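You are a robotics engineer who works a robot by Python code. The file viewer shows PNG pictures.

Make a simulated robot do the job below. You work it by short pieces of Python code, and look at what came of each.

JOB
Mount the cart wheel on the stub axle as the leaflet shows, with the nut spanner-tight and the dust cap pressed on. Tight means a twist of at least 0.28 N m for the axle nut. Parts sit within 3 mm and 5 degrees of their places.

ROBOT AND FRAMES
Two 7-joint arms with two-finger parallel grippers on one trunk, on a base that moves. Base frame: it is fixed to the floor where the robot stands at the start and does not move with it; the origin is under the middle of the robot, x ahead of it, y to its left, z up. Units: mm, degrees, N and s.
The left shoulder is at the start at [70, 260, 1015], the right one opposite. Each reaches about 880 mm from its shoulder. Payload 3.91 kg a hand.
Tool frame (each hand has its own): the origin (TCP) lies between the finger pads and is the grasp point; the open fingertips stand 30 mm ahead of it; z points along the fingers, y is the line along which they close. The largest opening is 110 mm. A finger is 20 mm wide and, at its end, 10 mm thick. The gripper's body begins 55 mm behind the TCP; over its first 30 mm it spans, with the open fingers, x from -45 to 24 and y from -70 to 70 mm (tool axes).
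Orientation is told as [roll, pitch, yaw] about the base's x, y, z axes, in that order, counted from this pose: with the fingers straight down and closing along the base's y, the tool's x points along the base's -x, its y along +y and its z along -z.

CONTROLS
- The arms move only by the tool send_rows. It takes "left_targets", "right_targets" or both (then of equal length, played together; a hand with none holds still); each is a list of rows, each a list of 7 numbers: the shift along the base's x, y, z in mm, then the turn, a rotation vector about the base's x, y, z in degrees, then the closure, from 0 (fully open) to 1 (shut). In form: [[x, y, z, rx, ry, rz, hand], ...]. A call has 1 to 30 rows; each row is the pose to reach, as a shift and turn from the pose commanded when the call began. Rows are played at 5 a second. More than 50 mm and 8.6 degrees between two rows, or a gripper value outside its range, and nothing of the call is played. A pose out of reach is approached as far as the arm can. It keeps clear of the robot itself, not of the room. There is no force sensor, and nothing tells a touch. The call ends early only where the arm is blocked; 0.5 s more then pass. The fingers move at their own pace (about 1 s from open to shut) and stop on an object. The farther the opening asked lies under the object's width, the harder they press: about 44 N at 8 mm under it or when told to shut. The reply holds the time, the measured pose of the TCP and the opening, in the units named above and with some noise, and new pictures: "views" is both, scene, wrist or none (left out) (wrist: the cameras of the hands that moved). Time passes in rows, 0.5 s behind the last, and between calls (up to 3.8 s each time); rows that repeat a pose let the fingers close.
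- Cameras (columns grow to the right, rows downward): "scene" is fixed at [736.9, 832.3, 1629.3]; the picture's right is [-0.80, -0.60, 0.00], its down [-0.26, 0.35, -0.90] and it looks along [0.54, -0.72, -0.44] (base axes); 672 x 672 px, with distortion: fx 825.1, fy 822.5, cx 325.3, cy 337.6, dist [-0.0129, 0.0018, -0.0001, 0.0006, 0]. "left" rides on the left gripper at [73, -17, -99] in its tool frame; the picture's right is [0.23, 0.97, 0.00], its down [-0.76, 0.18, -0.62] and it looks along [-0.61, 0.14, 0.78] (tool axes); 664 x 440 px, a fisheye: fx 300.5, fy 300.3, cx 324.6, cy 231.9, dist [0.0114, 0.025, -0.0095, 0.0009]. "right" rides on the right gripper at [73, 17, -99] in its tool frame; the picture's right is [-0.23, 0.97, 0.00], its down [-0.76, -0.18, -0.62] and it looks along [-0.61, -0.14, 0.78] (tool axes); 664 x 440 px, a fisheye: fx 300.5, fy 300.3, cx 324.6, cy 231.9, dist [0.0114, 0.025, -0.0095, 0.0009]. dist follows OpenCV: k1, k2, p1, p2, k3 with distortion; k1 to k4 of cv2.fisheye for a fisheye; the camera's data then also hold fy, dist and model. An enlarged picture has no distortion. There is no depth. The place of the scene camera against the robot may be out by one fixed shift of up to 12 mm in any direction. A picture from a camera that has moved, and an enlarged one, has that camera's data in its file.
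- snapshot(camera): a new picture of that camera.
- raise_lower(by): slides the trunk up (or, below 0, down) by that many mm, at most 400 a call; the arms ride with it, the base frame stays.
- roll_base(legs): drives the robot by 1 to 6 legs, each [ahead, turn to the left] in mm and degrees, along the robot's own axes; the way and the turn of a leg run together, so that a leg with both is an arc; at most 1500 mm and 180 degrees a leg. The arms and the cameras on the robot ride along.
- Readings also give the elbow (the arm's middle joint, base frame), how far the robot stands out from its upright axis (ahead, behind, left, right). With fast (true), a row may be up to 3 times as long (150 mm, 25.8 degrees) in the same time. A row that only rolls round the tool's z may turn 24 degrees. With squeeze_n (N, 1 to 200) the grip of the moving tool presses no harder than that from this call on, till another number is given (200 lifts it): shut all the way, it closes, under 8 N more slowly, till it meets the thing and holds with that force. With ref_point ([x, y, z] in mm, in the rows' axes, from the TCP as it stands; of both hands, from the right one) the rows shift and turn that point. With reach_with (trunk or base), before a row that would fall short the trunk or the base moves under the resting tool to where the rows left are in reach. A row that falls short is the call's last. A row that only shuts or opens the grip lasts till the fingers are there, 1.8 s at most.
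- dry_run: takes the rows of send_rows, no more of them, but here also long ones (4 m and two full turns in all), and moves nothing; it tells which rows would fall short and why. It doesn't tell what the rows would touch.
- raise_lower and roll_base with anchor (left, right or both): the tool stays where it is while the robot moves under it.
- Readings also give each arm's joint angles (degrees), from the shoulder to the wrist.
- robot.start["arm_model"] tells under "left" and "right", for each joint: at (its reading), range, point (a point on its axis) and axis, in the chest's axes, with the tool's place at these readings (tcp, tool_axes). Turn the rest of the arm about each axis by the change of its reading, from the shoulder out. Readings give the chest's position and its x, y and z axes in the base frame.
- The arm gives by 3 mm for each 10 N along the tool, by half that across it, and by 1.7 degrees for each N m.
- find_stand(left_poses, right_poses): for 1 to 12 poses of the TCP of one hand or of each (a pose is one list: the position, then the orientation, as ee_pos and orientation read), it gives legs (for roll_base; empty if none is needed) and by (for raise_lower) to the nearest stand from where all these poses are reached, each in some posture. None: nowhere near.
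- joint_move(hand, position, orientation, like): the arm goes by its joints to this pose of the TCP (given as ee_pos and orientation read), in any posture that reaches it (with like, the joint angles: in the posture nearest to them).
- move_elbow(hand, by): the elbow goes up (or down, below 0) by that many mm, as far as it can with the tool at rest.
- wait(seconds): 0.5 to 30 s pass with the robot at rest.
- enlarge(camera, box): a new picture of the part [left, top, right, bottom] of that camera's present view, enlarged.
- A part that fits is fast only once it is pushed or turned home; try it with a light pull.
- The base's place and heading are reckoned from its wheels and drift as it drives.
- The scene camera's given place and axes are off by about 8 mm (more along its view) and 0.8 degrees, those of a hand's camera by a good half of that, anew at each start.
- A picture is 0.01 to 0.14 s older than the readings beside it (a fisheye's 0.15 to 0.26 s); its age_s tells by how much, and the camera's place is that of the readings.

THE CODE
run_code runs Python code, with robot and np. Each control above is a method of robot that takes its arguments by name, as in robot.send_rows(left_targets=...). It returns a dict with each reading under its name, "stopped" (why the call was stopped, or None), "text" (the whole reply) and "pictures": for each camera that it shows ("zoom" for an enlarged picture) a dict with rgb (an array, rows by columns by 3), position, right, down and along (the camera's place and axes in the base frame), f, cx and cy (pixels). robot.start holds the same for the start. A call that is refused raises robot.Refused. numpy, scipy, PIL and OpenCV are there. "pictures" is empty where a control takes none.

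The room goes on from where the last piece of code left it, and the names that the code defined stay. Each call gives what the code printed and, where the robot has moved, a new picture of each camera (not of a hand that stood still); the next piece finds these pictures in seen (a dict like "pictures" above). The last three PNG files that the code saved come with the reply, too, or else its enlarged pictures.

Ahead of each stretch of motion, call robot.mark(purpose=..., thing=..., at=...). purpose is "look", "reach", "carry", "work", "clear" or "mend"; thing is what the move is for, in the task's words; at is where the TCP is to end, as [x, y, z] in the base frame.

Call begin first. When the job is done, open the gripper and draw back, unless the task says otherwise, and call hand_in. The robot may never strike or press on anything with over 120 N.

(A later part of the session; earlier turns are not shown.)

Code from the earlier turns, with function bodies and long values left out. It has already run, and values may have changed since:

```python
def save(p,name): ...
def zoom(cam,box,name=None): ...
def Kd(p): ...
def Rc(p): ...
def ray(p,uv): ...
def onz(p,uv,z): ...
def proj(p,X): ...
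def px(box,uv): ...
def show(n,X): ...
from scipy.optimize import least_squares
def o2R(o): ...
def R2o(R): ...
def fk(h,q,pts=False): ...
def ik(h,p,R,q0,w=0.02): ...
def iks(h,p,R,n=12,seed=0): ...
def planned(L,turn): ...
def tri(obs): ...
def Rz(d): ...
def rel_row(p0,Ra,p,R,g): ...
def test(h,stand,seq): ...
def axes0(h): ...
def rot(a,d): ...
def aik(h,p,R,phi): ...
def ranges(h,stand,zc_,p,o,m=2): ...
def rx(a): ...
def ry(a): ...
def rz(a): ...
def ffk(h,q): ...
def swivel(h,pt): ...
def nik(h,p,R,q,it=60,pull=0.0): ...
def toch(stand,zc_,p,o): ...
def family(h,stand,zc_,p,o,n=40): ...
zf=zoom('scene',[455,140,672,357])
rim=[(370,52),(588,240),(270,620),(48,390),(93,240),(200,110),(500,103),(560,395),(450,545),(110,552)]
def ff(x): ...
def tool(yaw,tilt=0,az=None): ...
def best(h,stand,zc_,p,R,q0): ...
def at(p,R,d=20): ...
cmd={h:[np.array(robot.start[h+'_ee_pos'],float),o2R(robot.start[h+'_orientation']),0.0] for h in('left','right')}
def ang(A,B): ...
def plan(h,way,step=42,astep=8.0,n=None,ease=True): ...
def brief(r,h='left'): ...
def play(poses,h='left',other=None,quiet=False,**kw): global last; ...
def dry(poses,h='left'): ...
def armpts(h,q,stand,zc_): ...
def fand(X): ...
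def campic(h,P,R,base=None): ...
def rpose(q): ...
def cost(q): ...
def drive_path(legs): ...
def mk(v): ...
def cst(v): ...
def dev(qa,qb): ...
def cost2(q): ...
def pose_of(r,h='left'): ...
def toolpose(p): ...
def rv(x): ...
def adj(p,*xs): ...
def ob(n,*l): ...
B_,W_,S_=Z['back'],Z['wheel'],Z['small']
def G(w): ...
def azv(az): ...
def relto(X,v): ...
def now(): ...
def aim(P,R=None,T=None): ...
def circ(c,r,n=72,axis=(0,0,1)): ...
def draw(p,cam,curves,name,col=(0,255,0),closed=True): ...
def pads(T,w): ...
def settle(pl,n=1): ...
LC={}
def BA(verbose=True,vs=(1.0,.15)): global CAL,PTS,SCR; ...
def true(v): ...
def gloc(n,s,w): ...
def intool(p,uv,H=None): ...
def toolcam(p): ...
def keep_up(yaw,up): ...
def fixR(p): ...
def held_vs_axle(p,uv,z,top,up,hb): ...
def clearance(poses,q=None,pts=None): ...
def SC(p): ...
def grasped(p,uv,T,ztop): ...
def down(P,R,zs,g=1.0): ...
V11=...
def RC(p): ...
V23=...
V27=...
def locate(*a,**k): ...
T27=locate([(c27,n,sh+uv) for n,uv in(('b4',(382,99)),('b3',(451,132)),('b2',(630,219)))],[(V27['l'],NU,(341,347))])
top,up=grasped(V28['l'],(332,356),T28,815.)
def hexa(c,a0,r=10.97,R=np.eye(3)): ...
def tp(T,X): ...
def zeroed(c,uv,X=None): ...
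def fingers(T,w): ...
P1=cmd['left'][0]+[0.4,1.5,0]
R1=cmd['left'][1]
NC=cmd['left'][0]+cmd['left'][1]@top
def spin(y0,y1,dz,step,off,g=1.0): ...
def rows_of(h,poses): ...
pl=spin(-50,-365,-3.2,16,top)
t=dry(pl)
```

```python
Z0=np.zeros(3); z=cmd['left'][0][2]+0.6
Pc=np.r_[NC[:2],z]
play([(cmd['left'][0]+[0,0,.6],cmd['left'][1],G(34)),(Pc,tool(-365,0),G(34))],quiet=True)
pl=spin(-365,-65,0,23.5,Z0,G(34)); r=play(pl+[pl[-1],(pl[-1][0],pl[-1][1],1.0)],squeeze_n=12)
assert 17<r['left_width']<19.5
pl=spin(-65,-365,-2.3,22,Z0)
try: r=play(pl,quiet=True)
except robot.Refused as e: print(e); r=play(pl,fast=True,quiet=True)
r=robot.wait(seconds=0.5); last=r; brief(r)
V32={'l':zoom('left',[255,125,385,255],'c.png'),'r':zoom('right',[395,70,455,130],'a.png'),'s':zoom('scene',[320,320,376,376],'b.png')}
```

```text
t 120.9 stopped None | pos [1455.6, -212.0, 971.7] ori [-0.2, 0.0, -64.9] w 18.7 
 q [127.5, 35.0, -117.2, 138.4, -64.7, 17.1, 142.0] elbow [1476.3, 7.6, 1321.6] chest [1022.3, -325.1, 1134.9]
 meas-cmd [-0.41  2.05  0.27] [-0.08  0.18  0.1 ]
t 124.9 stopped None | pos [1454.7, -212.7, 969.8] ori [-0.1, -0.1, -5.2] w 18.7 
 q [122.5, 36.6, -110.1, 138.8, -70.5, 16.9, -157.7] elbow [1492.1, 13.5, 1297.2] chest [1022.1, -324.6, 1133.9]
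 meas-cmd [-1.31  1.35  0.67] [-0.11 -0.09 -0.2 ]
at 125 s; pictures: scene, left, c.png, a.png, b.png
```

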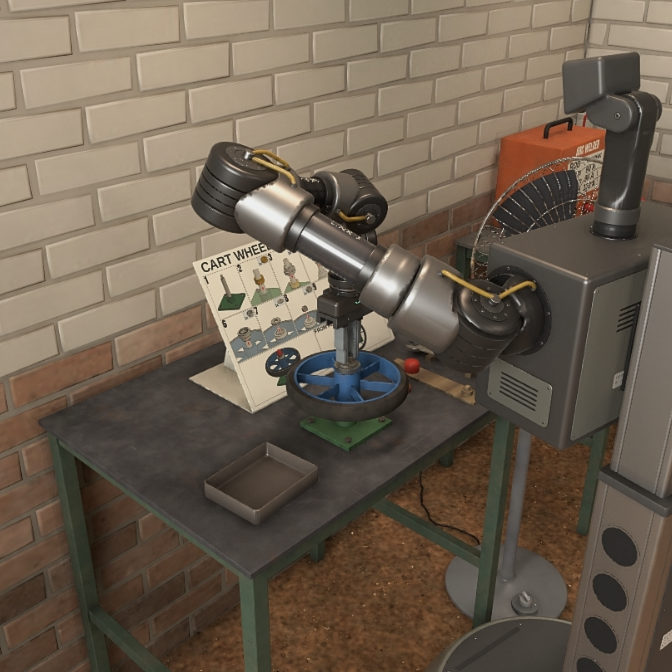

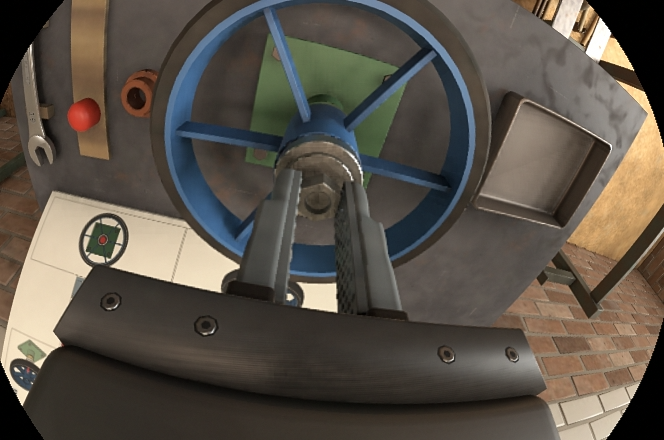

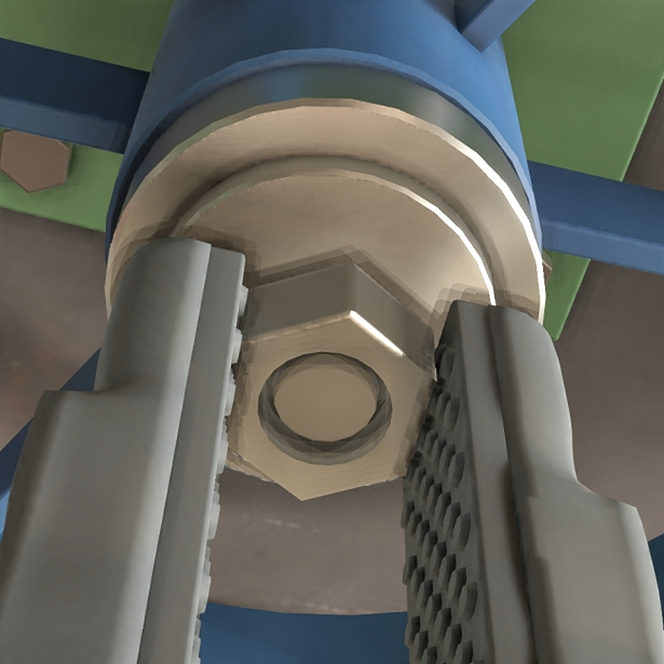

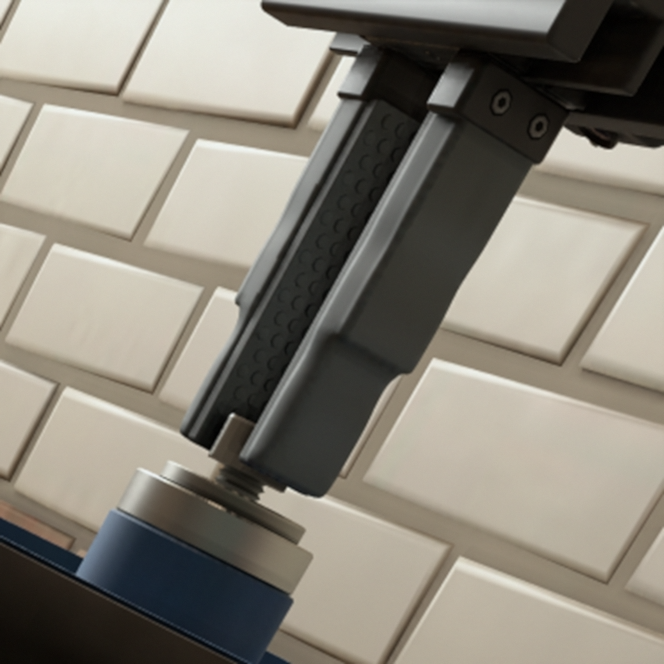

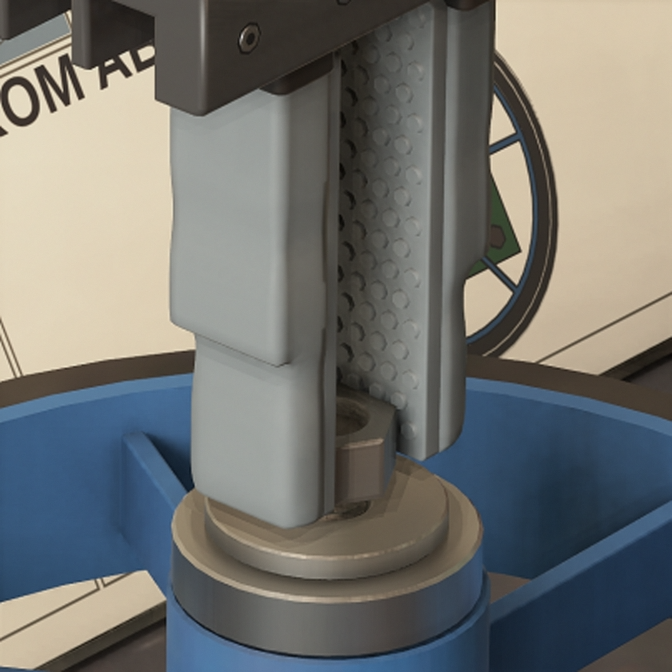

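```python
def stroke(y_end=-365,dz=-1.46,sq=12,ystart=-65):
    y0=YAW[0]; P,R,_=cmd['left']
    pl=[(P,R,G(34))]+spin(y0,ystart,0,23.5,Z0,G(34)); r=play(pl+[pl[-1],(pl[-1][0],pl[-1][1],1.0)],squeeze_n=sq,quiet=True)
    assert 17<r['left_width']<19.6, r['left_width']
    r=play(spin(ystart,y_end,dz,22,Z0),quiet=True); YAW[0]=y_end; brief(r); return r
YAW=[-365]
stroke(dz=-1.3); r=stroke(dz=-1.4)
r=robot.wait(seconds=0.5); last=r
V33={'l':zoom('left',[255,125,385,255],'c.png'),'r':zoom('right',[395,70,455,130],'a.png'),'s':zoom('scene',[320,320,376,376],'b.png')}
```

```text
t 133.7 stopped None | pos [1453.4, -213.9, 967.5] ori [-0.2, 0.0, -5.3] w 18.6 
 q [122.3, 36.8, -110.4, 138.7, -70.3, 16.6, -158.0] elbow [1490.7, 17.6, 1297.8] chest [1022.0, -325.5, 1136.5]
 meas-cmd [-2.61  0.15 -0.33] [-0.2   0.02 -0.3 ]
t 142.3 stopped None | pos [1453.7, -214.2, 966.2] ori [-0.2, 0.2, -4.9] w 18.6 
 q [121.7, 36.7, -109.8, 138.7, -70.8, 16.6, -157.6] elbow [1491.9, 16.4, 1296.5] chest [1022.3, -325.7, 1135.1]
 meas-cmd [-2.31 -0.15 -0.23] [-0.18  0.22  0.1 ]
at 143 s; pictures: scene, left, c.png, a.png, b.png
```

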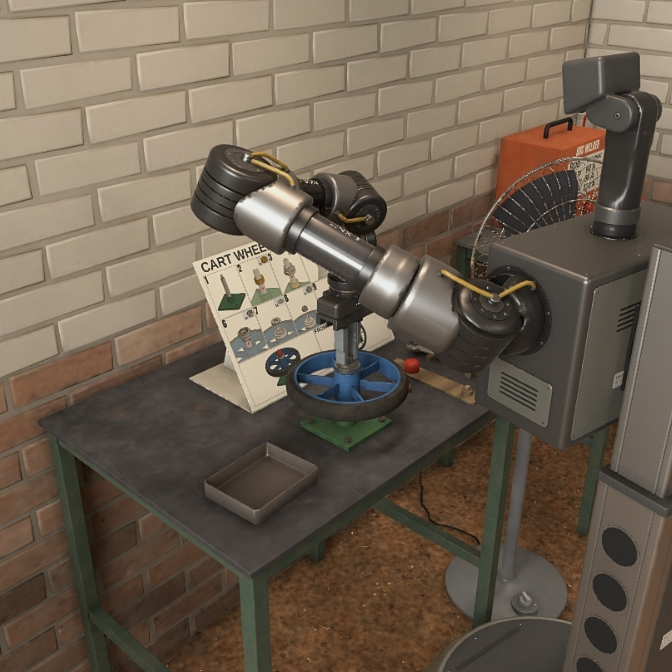

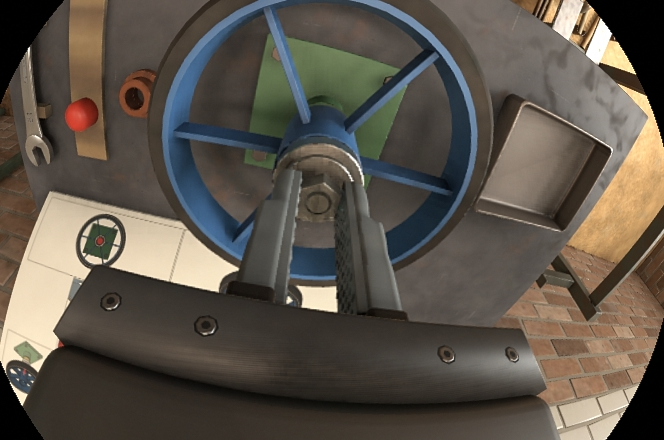

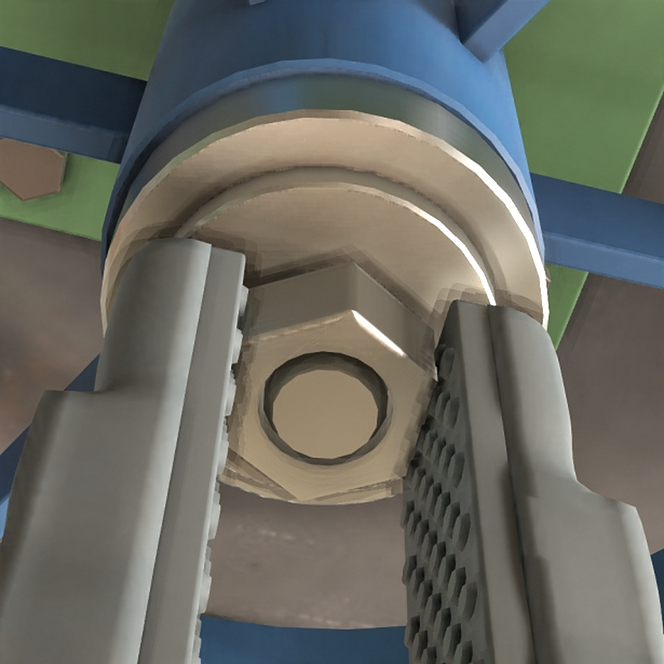

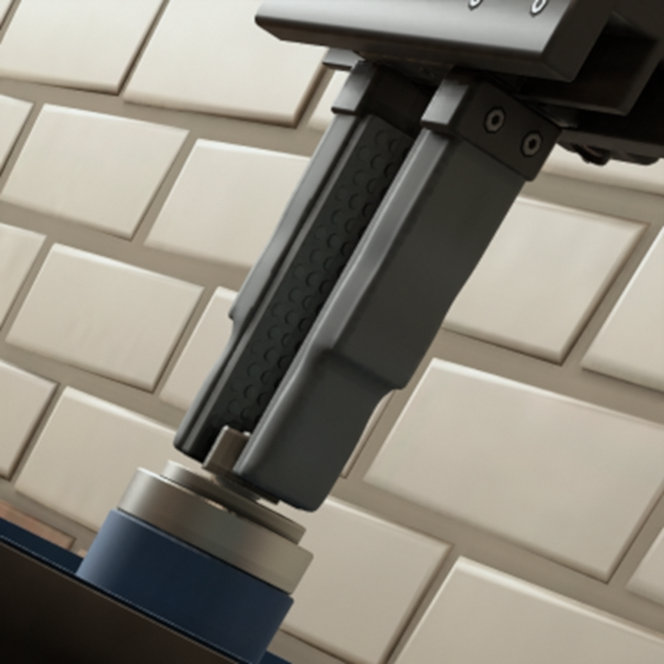

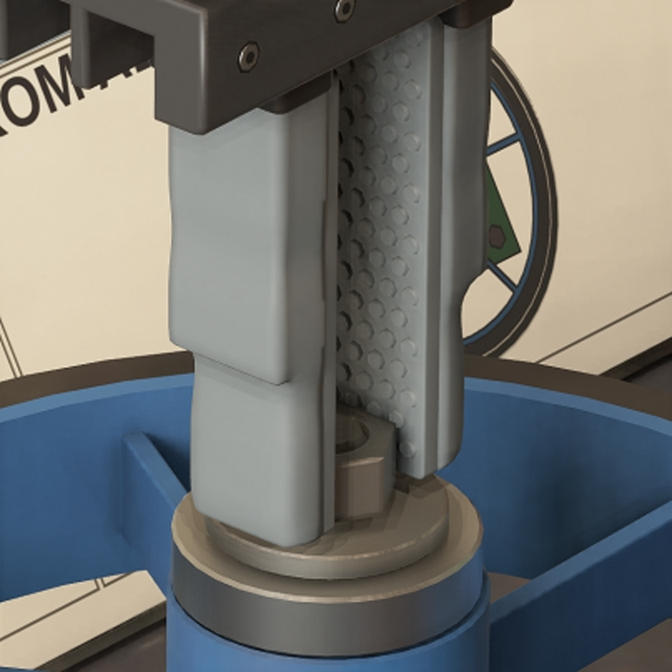

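```python
r=stroke(y_end=-308,dz=-1.0,sq=7)
r=robot.wait(seconds=0.5); last=r; brief(r)
V34={'l':zoom('left',[255,125,385,255],'c.png'),'r':zoom('right',[398,96,434,132],'a.png'),'s':zoom('scene',[320,330,376,386],'b.png')}
```

```text
t 151.6 stopped None | pos [1453.3, -212.3, 964.9] ori [0.1, 0.3, 51.6] w 18.7 
 q [122.9, 36.4, -112.0, 138.8, -69.0, 15.9, -101.1] elbow [1488.9, 14.0, 1301.5] chest [1022.0, -325.0, 1135.4]
 meas-cmd [-2.71  1.75 -0.53] [-0.17  0.26 -0.4 ]
t 152.1 stopped None | pos [1453.3, -212.3, 964.9] ori [0.1, 0.3, 51.6] w 18.7 
 q [122.9, 36.5, -112.0, 138.8, -69.0, 15.9, -101.1] elbow [1487.2, 16.4, 1299.3] chest [1022.0, -325.0, 1135.4]
 meas-cmd [-2.71  1.75 -0.53] [-0.17  0.26 -0.4 ]
at 152 s; pictures: scene, left, c.png, a.png, b.png
```

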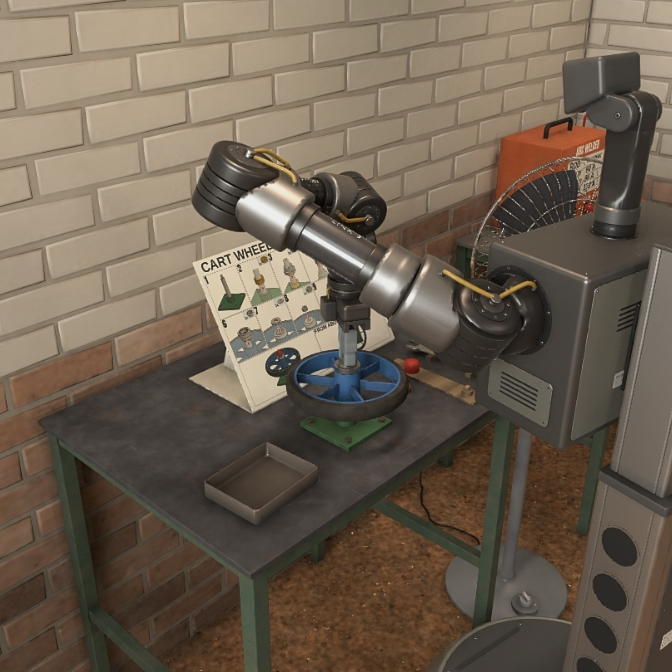

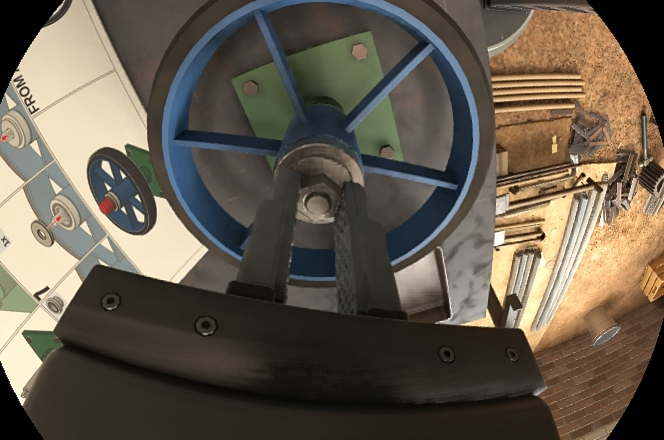

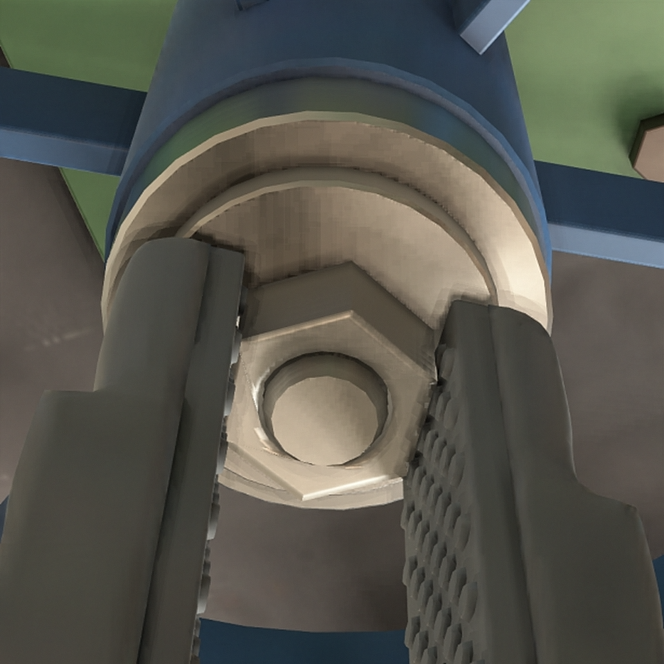

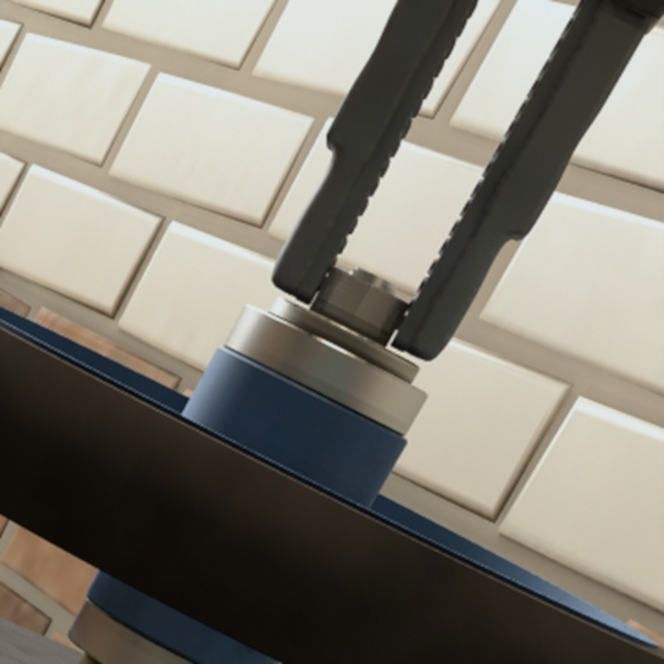

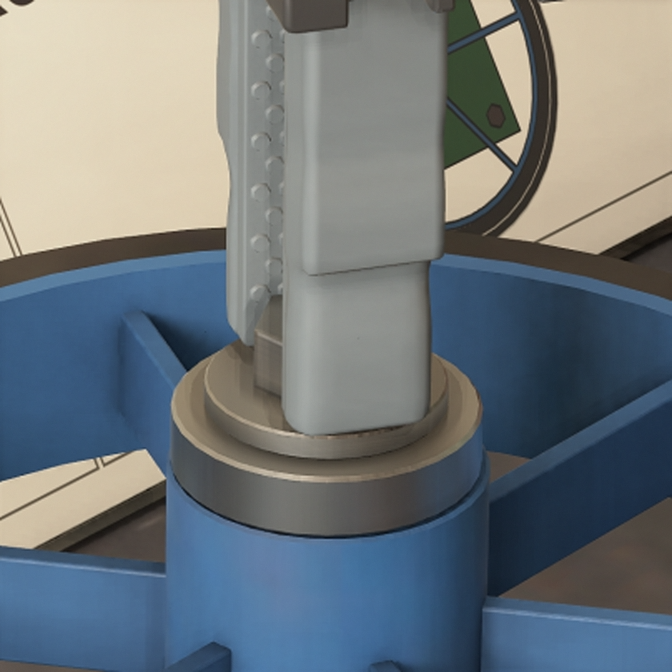

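```python
for y in(-324,-340,-356,-372):
    P=cmd['left'][0]; r=play([(P,tool(y+8,0),1.0),(P,tool(y,0),1.0),(P,tool(y,0),1.0)],quiet=True); YAW[0]=y
    print(y,r['left_width'],r['left_orientation'],r['left_joint angles'][6])
    if r['left_width']>19.05: break
r=robot.wait(seconds=0.5); last=r; brief(r)
V35={'l':zoom('left',[255,125,385,255],'c.png'),'r':zoom('right',[398,96,434,132],'a.png'),'s':zoom('scene',[320,330,376,386],'b.png')}
```

```text
-324 18.7 [-0.3, 0.2, 36.0] -116.3
-340 18.7 [-0.2, 0.1, 20.1] -132.4
-356 18.7 [-0.1, 0.1, 3.9] -148.7
-372 18.7 [0.2, 0.0, -12.0] -164.4
t 156.1 stopped None | pos [1453.2, -212.2, 964.8] ori [0.2, 0.0, -12.0] w 18.7 
 q [121.1, 36.5, -109.2, 138.9, -71.5, 16.3, -164.3] elbow [1488.6, 12.3, 1295.2] chest [1022.6, -324.4, 1133.3]
 meas-cmd [-2.81  1.85 -0.63] [ 0.2  -0.04  0.  ]
at 156 s; pictures: scene, left, c.png, a.png, b.png
```

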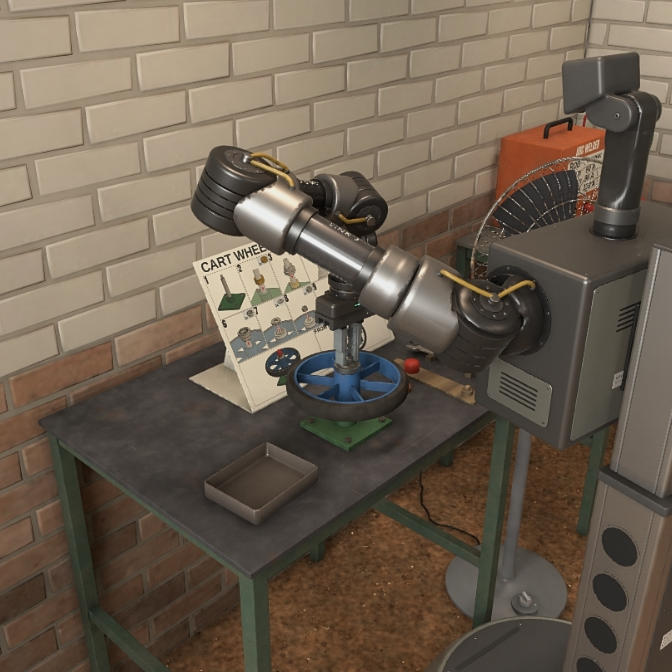

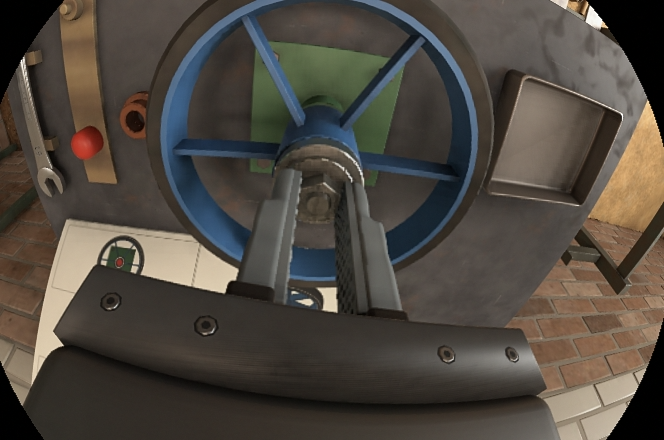

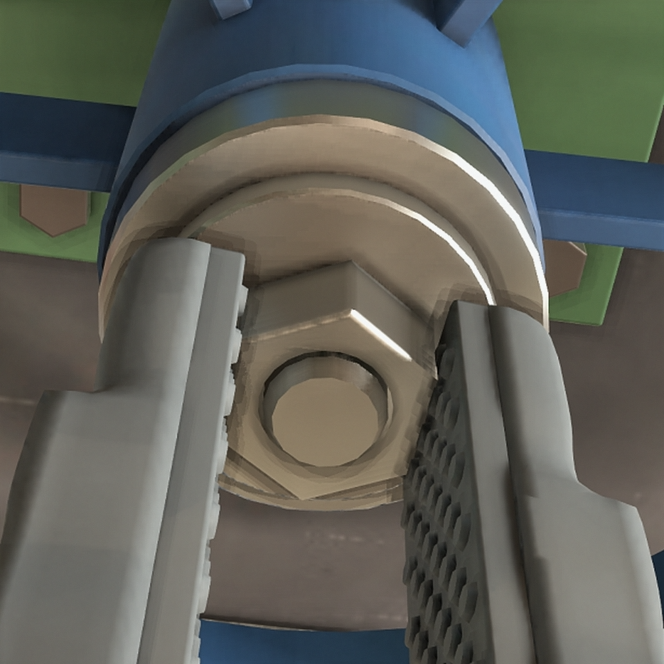

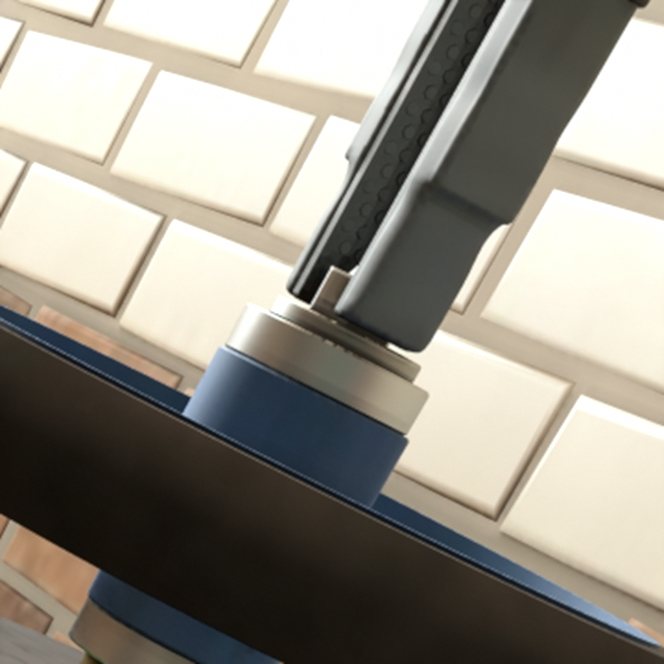

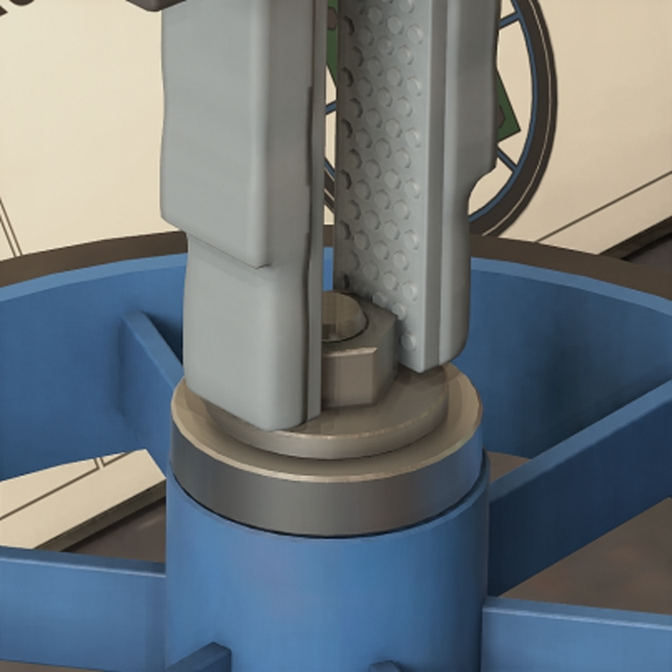

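```python
P,R,_=cmd['left']
pl=[(P,R,G(34))]+spin(-372,-132,0,23.5,Z0,G(34)); r=play(pl+[pl[-1],(pl[-1][0],pl[-1][1],1.0)],squeeze_n=7,quiet=True); print(r['left_width'])
for y in range(-147,-260,-15):
    P=cmd['left'][0]; r=play([(P,tool(y+7.5,0),1.0),(P,tool(y,0),1.0)],quiet=True); YAW[0]=y
    print(y,r['left_width'],r['left_orientation'],r['left_joint angles'][6])
    if r['left_width']>19.05: break
r=robot.wait(seconds=0.5); last=r; brief(r)
V36={'l':zoom('left',[255,125,385,255],'c.png'),'r':zoom('right',[398,96,434,132],'a.png'),'s':zoom('scene',[320,330,376,386],'b.png')}
```

```text
18.7
-147 18.7 [0.1, 0.1, -147.1] 60.2
-162 18.7 [0.2, 0.0, -161.5] 45.4
-177 19.4 [0.2, -0.1, -176.9] 30.2
t 165.1 stopped None | pos [1454.1, -212.9, 965.3] ori [0.1, -0.1, -177.0] w 19.4 
 q [124.8, 35.7, -114.6, 138.6, -66.9, 16.2, 30.1] elbow [1485.0, 14.0, 1307.6] chest [1022.8, -325.4, 1133.8]
 meas-cmd [-1.91  1.15 -0.13] [-0.11  0.09  0.  ]
at 165 s; pictures: scene, left, c.png, a.png, b.png
```

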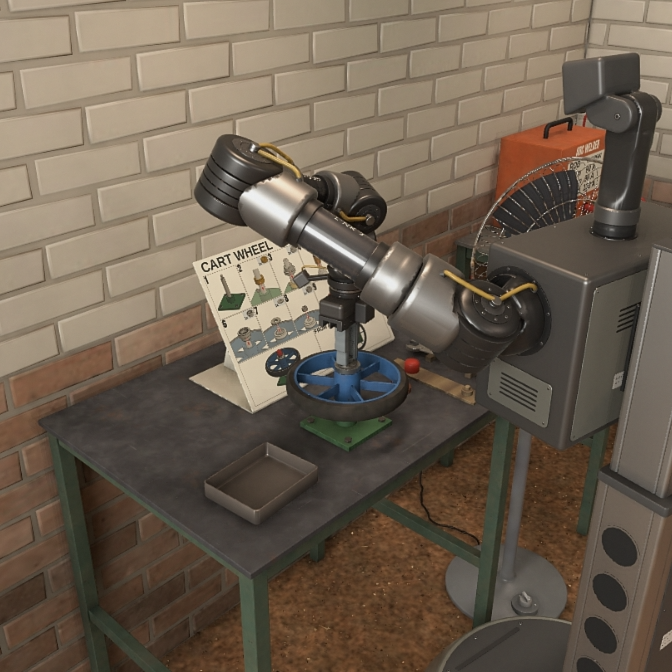

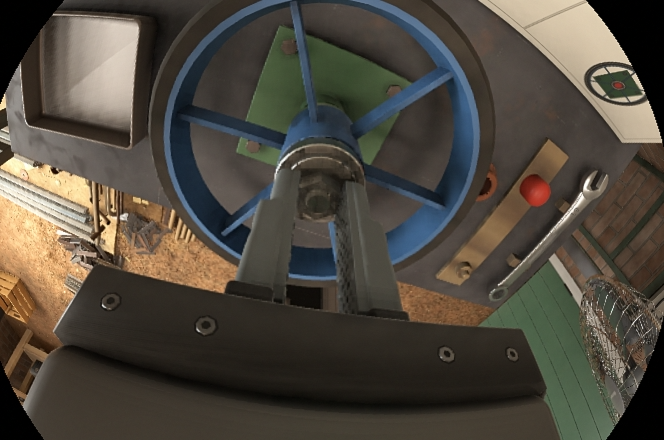

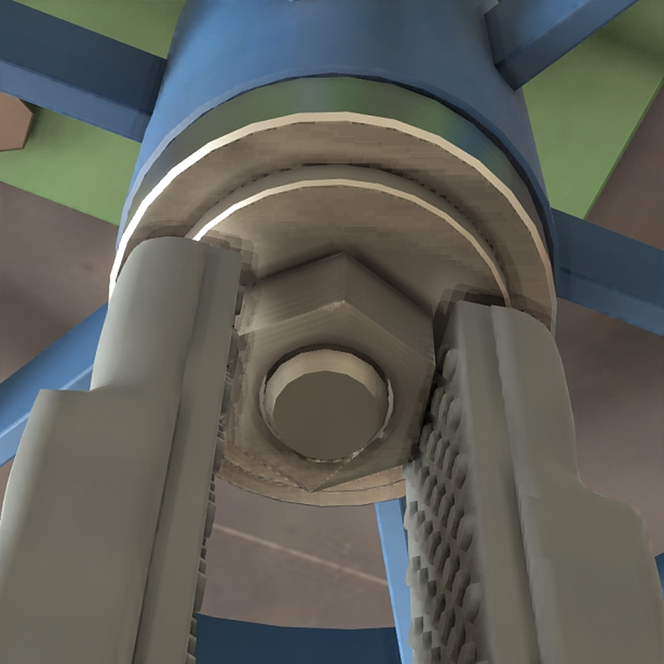

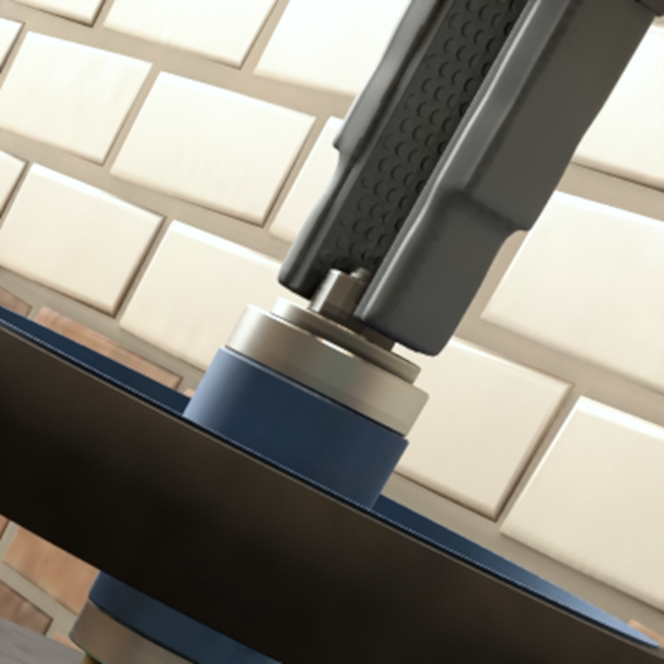

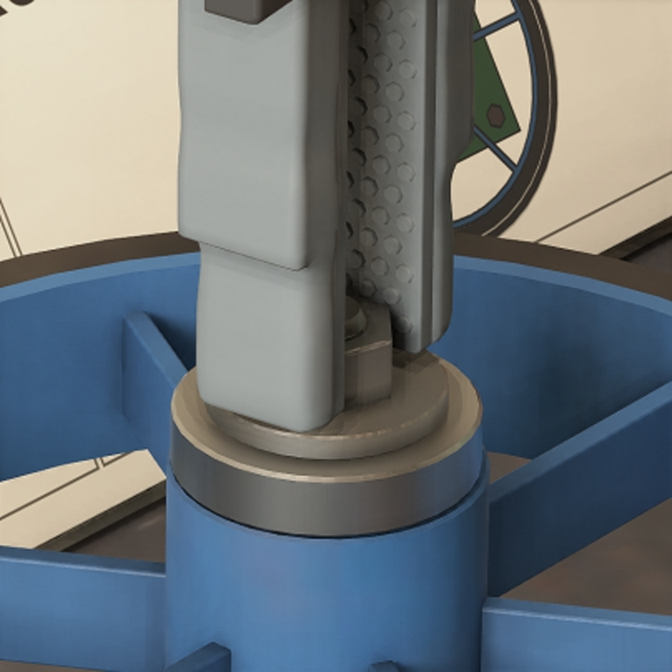

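```python
V36['fan']=zoom('left',[560,260,664,440],'a.png'); V36['sp']=zoom('left',[470,160,625,315],'b.png'); V36['rfan']=zoom('right',[560,130,664,440],'c.png'); T36=(cmd['left'][0]+[-1.1,1.0,0],cmd['left'][1])
o,d=intool(V36['l'],(343,301)); o2,d2=intool(V36['l'],(311,490)); a=o+d*((21.4-o[2])/d[2]); b=o2+d2*((21.4-o2[2])/d2[2]); v=T36[1]@(a-b); print('vertex azimuth',np.degrees(np.arctan2(v[1],v[0])),np.linalg.norm(v),(a+b)/2)
```

```text
vertex azimuth 7.5327409579215265 21.244146665885953 [ 1.03854753 -0.07126696 21.4       ]
at 165 s; pictures: a.png, b.png, c.png
```

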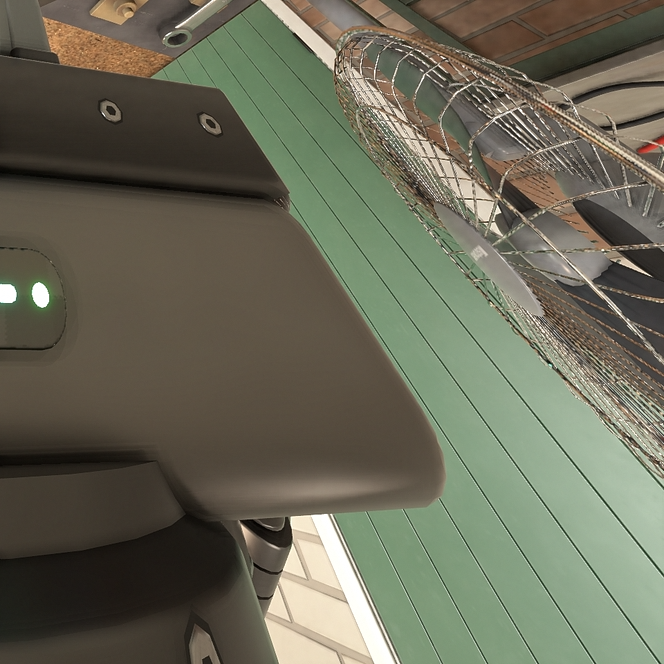

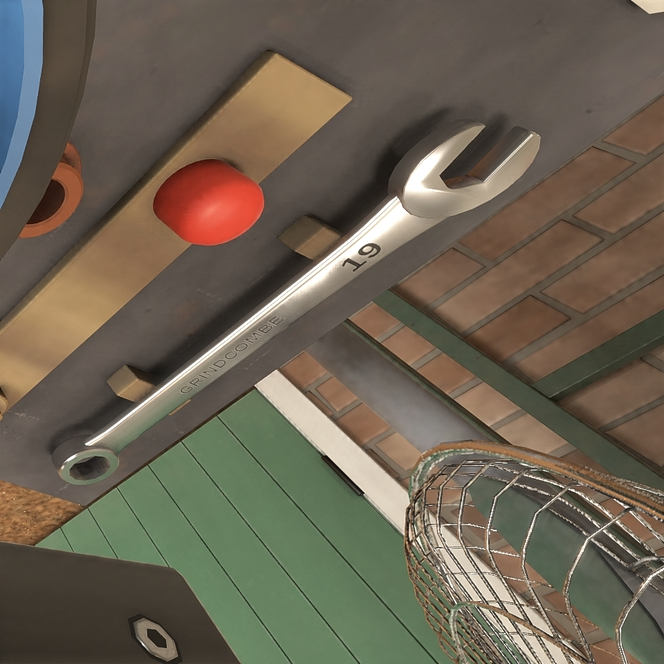

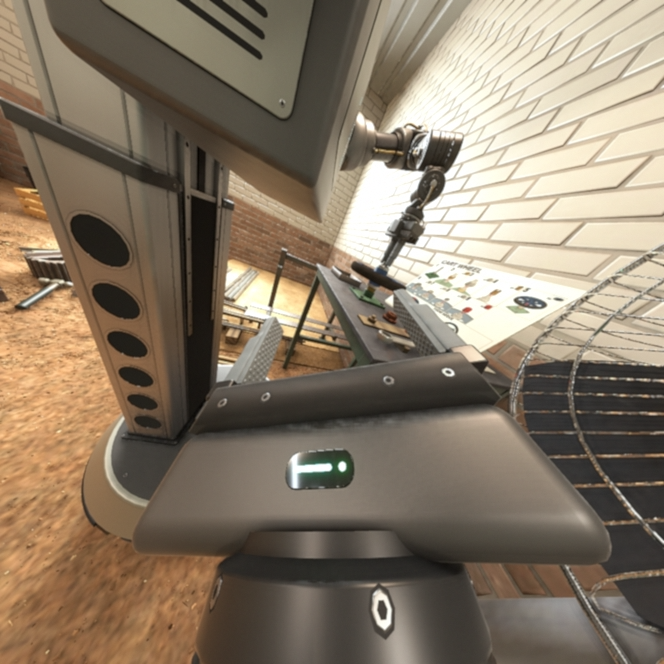

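```python
def wc(p,T):
    q=toolcam(p); q=dict(q); q['position']=T[0]+T[1]@q['position']
    for k in('right','down','along'): q[k]=T[1]@q[k]
    return q
cf=wc(V36['fan'],T36); csp=wc(V36['sp'],T36); crf=RC(V36['rfan']); czf=SC(zf)
obsr=[(czf,u) for u in rim]+[(cf,u) for u in((338,45),(375,31),(450,55),(540,100),(655,177))]+[(crf,u) for u in((660,252),(570,316),(522,372),(513,405),(565,570),(612,655))]
def ff2(x):
    n=np.array([np.cos(x[3])*np.cos(x[4]),np.sin(x[3])*np.cos(x[4]),np.sin(x[4])]); C=circ(x[:3],x[5],720,n); out=[]
    for c,u in obsr:
        v=ray(c,u); D=C-c['position']; out.append(np.min(np.linalg.norm(np.cross(D,v),axis=1)))
    return np.array(out)
s=least_squares(ff2,[1290,-770,1025,np.radians(141),0,200],diff_step=1e-3,x_scale=[10,10,10,.05,.05,10]); print(s.x[:3].round(),np.degrees(s.x[3:5]).round(1),s.x[5].round(),s.fun.round(1))
FC=s.x[:3]; FN=np.array([np.cos(s.x[3])*np.cos(s.x[4]),np.sin(s.x[3])*np.cos(s.x[4]),np.sin(s.x[4])]); FR=s.x[5]+4
print('hub',tri([(czf,(357,371)),(cf,(483,254))]))
FP=np.concatenate([circ(FC+FN*sg_*70*np.sqrt(max(0,1-(rr/FR)**2)),rr,90,FN) for sg_ in(1,-1) for rr in(1,60,110,150,175,FR*.97,FR)])
print('nearest fan point to the bench',FP[np.argmax(FP[:,1])].round())
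c27o=wc(V27['open'],T27); c11=adj(V11['sp'],CAL['L11'],CAL['H']); cS=SC(S_)
JW={}
for n,o in dict(tipL=[(c27o,(470,214)),(c11,(99,300)),(csp,(486,125))],tipR=[(c27o,(512,282)),(c11,(41,223)),(csp,(535,132))],inL=[(c27o,(345,304)),(c11,(146,280)),(csp,(439,175))],inR=[(c27o,(387,360)),(c11,(92,202)),(csp,(483,181))],
    restA=[(c27o,(99,331)),(c11,(340,347))]).items():
    JW[n],res=tri(o); print(n,JW[n].round(1),res)
```

```text
[1310. -798.  992.] [141.   2.] 205.0 [2.2 2.4 2.4 1.3 0.9 3.4 4.9 1.5 0.5 2.  1.1 2.6 0.6 0.6 3.9 1.6 2.5 1.
 1.6 1.  1.7]
hub (array([1277.18928777, -778.41343155,  989.03501694]), [0.8, 0.8])
nearest fan point to the bench [1424. -630.  994.]
tipL [1520.9 -529.1  816.7] [0.54, 0.31, 0.26]
tipR [1524.1 -548.9  817.5] [0.86, 0.56, 0.39]
inL [1500.1 -532.1  817.3] [0.63, 0.34, 0.44]
inR [1503.1 -551.3  817.7] [0.75, 0.44, 0.58]
restA [1467.4 -528.4  781.9] [3.49, 3.49]
at 165 s; pictures: none, as the robot has not moved
```

```python
for z in(815.,):
    print('far edge',onz(c11,[(290,204),(400,217),(520,227),(600,230)],z).round(1)); print('near edge',onz(c11,[(290,290),(400,293),(520,296),(600,300)],z).round(1))
print('restA',onz(c11,[(231,185),(270,186),(312,347),(340,347)],810).round(1),onz(c11,[(277,327),(315,327)],810).round(1)); print('restB',onz(c11,[(517,201),(553,202),(533,339),(566,339)],810).round(1))
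c23s=wc(V23['sp'],LC['23']); c27s=wc(V27['shank'],T27)
def shank(x0,x1,yc,w,z): 
    f=lambda x: yc-np.tan(np.radians(6.5))*(x-1420); return np.array([[x0,f(x0)+w/2,z],[x1,f(x1)+w/2,z],[x1,f(x1)-w/2,z],[x0,f(x0)-w/2,z]])
cur=[shank(1400,1450,-531.3,17,815.5),shank(1400,1450,-531.3,17,810.5)]
draw(S_,cS,cur+[np.array([JW[k] for k in('tipL','inL','inR','tipR')]),np.array([JW[k]-[0,0,8] for k in('tipL','inL','inR','tipR')])],'a.png'); draw(V27['shank'],c27s,cur,'b.png'); draw(V23['sp'],c23s,cur,'c.png')
```

```text
far edge [[1441.4 -547.8  815. ]
 [1404.8 -541.6  815. ]
 [1362.4 -535.6  815. ]
 [1332.7 -532.4  815. ]]
near edge [[1453.6 -526.4  815. ]
 [1413.4 -522.   815. ]
 [1367.8 -517.   815. ]
 [1336.4 -513.   815. ]]
restA [[1462.1 -557.5  810. ]
 [1449.  -556.2  810. ]
 [1457.8 -512.1  810. ]
 [1446.7 -511.1  810. ]] [[1468.  -519.4  810. ]
 [1453.4 -518.   810. ]]
restB [[1362.3 -545.7  810. ]
 [1348.9 -544.3  810. ]
 [1367.2 -506.1  810. ]
 [1353.3 -504.8  810. ]]
at 165 s; pictures: a.png, b.png, c.png
```

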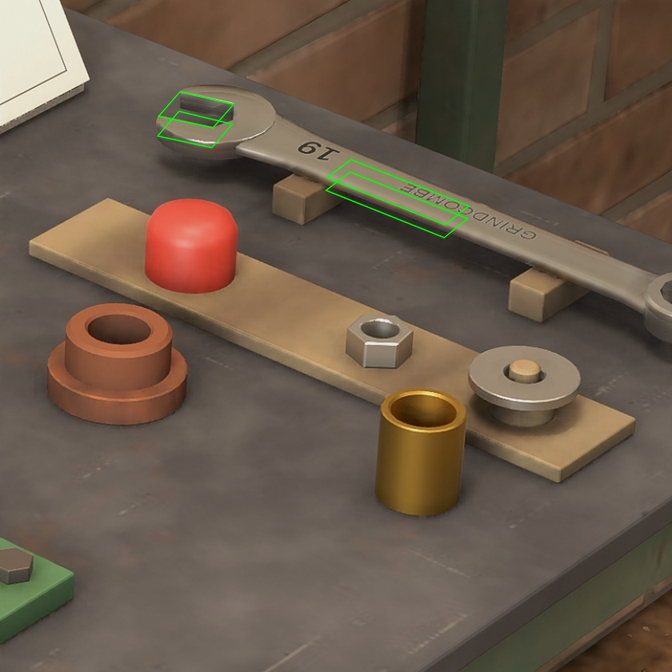

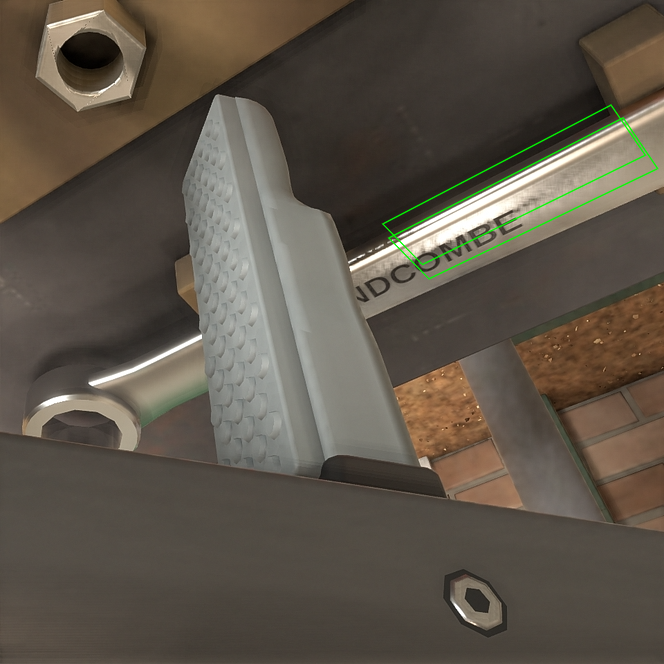

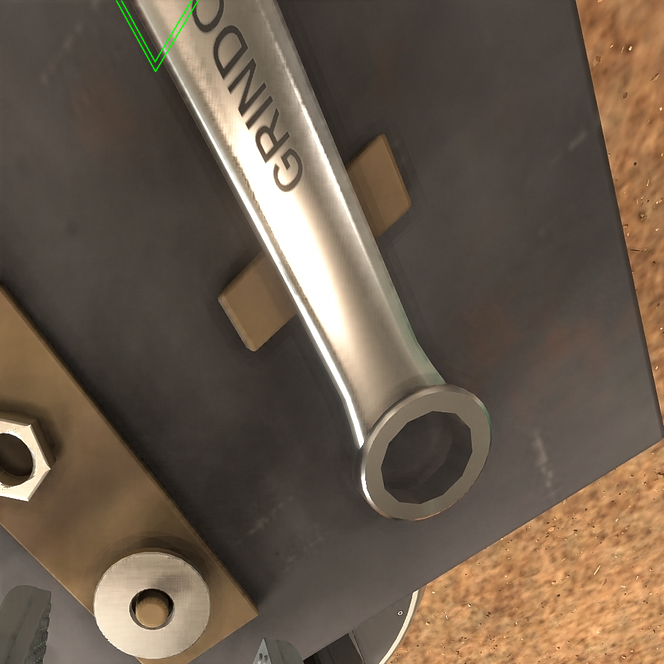

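```python
P0,R1,_=cmd['left']; Rs=tool(-186.6,0); ERR2=np.array([-1.3,0.9,0.])
Pb=np.array([1425,-532.7,835.])-ERR2
cmd['left'][2]=G(44); pl=plan('left',[(P0+[0,0,20],R1),(P0+[-2,-30,32],tool(-179,0)),((1438,-410,965),tool(-185,0)),(Pb+[1,10,55],Rs),(Pb+[0,0,28],Rs,G(44))]); cmd['left'][2]=1.0
print(clearance(pl+[(Pb,Rs,0)],pts=FP)); print(clearance(pl+[(Pb,Rs,0)])[0]); t=dry(pl+[(Pb,Rs,G(44))])
if 'every row' in t:
    robot.mark(purpose='clear',thing='axle nut',at=(P0+[0,0,30]).round().tolist())
    r=play([(P0,R1,G(44))],quiet=True)
    robot.mark(purpose='reach',thing='spanner',at=Pb.round().tolist())
    r=play(pl,quiet=True); r=robot.wait(seconds=0.5); last=r; brief(r)
    V37={'l':zoom('left',[245,90,405,250],'a.png'),'jaw':zoom('left',[300,0,400,90],'b.png'),'r':zoom('right',[400,110,560,280],'c.png')}
```

```text
([(368, 348), (333, 313), (294, 274), (255, 236), (216, 197), (177, 159), (138, 121), (100, 87), (66, 56), (40, 34), (35, 30), (35, 34)], array([ 105.,  -16., -119.,   88.,  -57.,   15.,   25.]))
[(226, 179), (229, 182), (226, 179), (222, 174), (216, 169), (210, 163), (202, 155), (192, 145), (180, 132), (163, 116), (156, 108), (142, 94)]
dry 12 rows: every row is in reach
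t 169.2 stopped None | pos [1423.4, -533.4, 863.3] ori [-0.2, 0.0, 173.1] w 44.1 
 q [107.5, -15.0, -115.2, 89.8, -60.3, 17.1, 25.7] elbow [1459.1, -318.4, 1230.3] chest [1023.3, -324.7, 1133.7]
 meas-cmd [-2.9  0.2  0.3] [ 0.2  -0.02 -0.3 ]
at 169 s; pictures: scene, left, a.png, b.png, c.png
```

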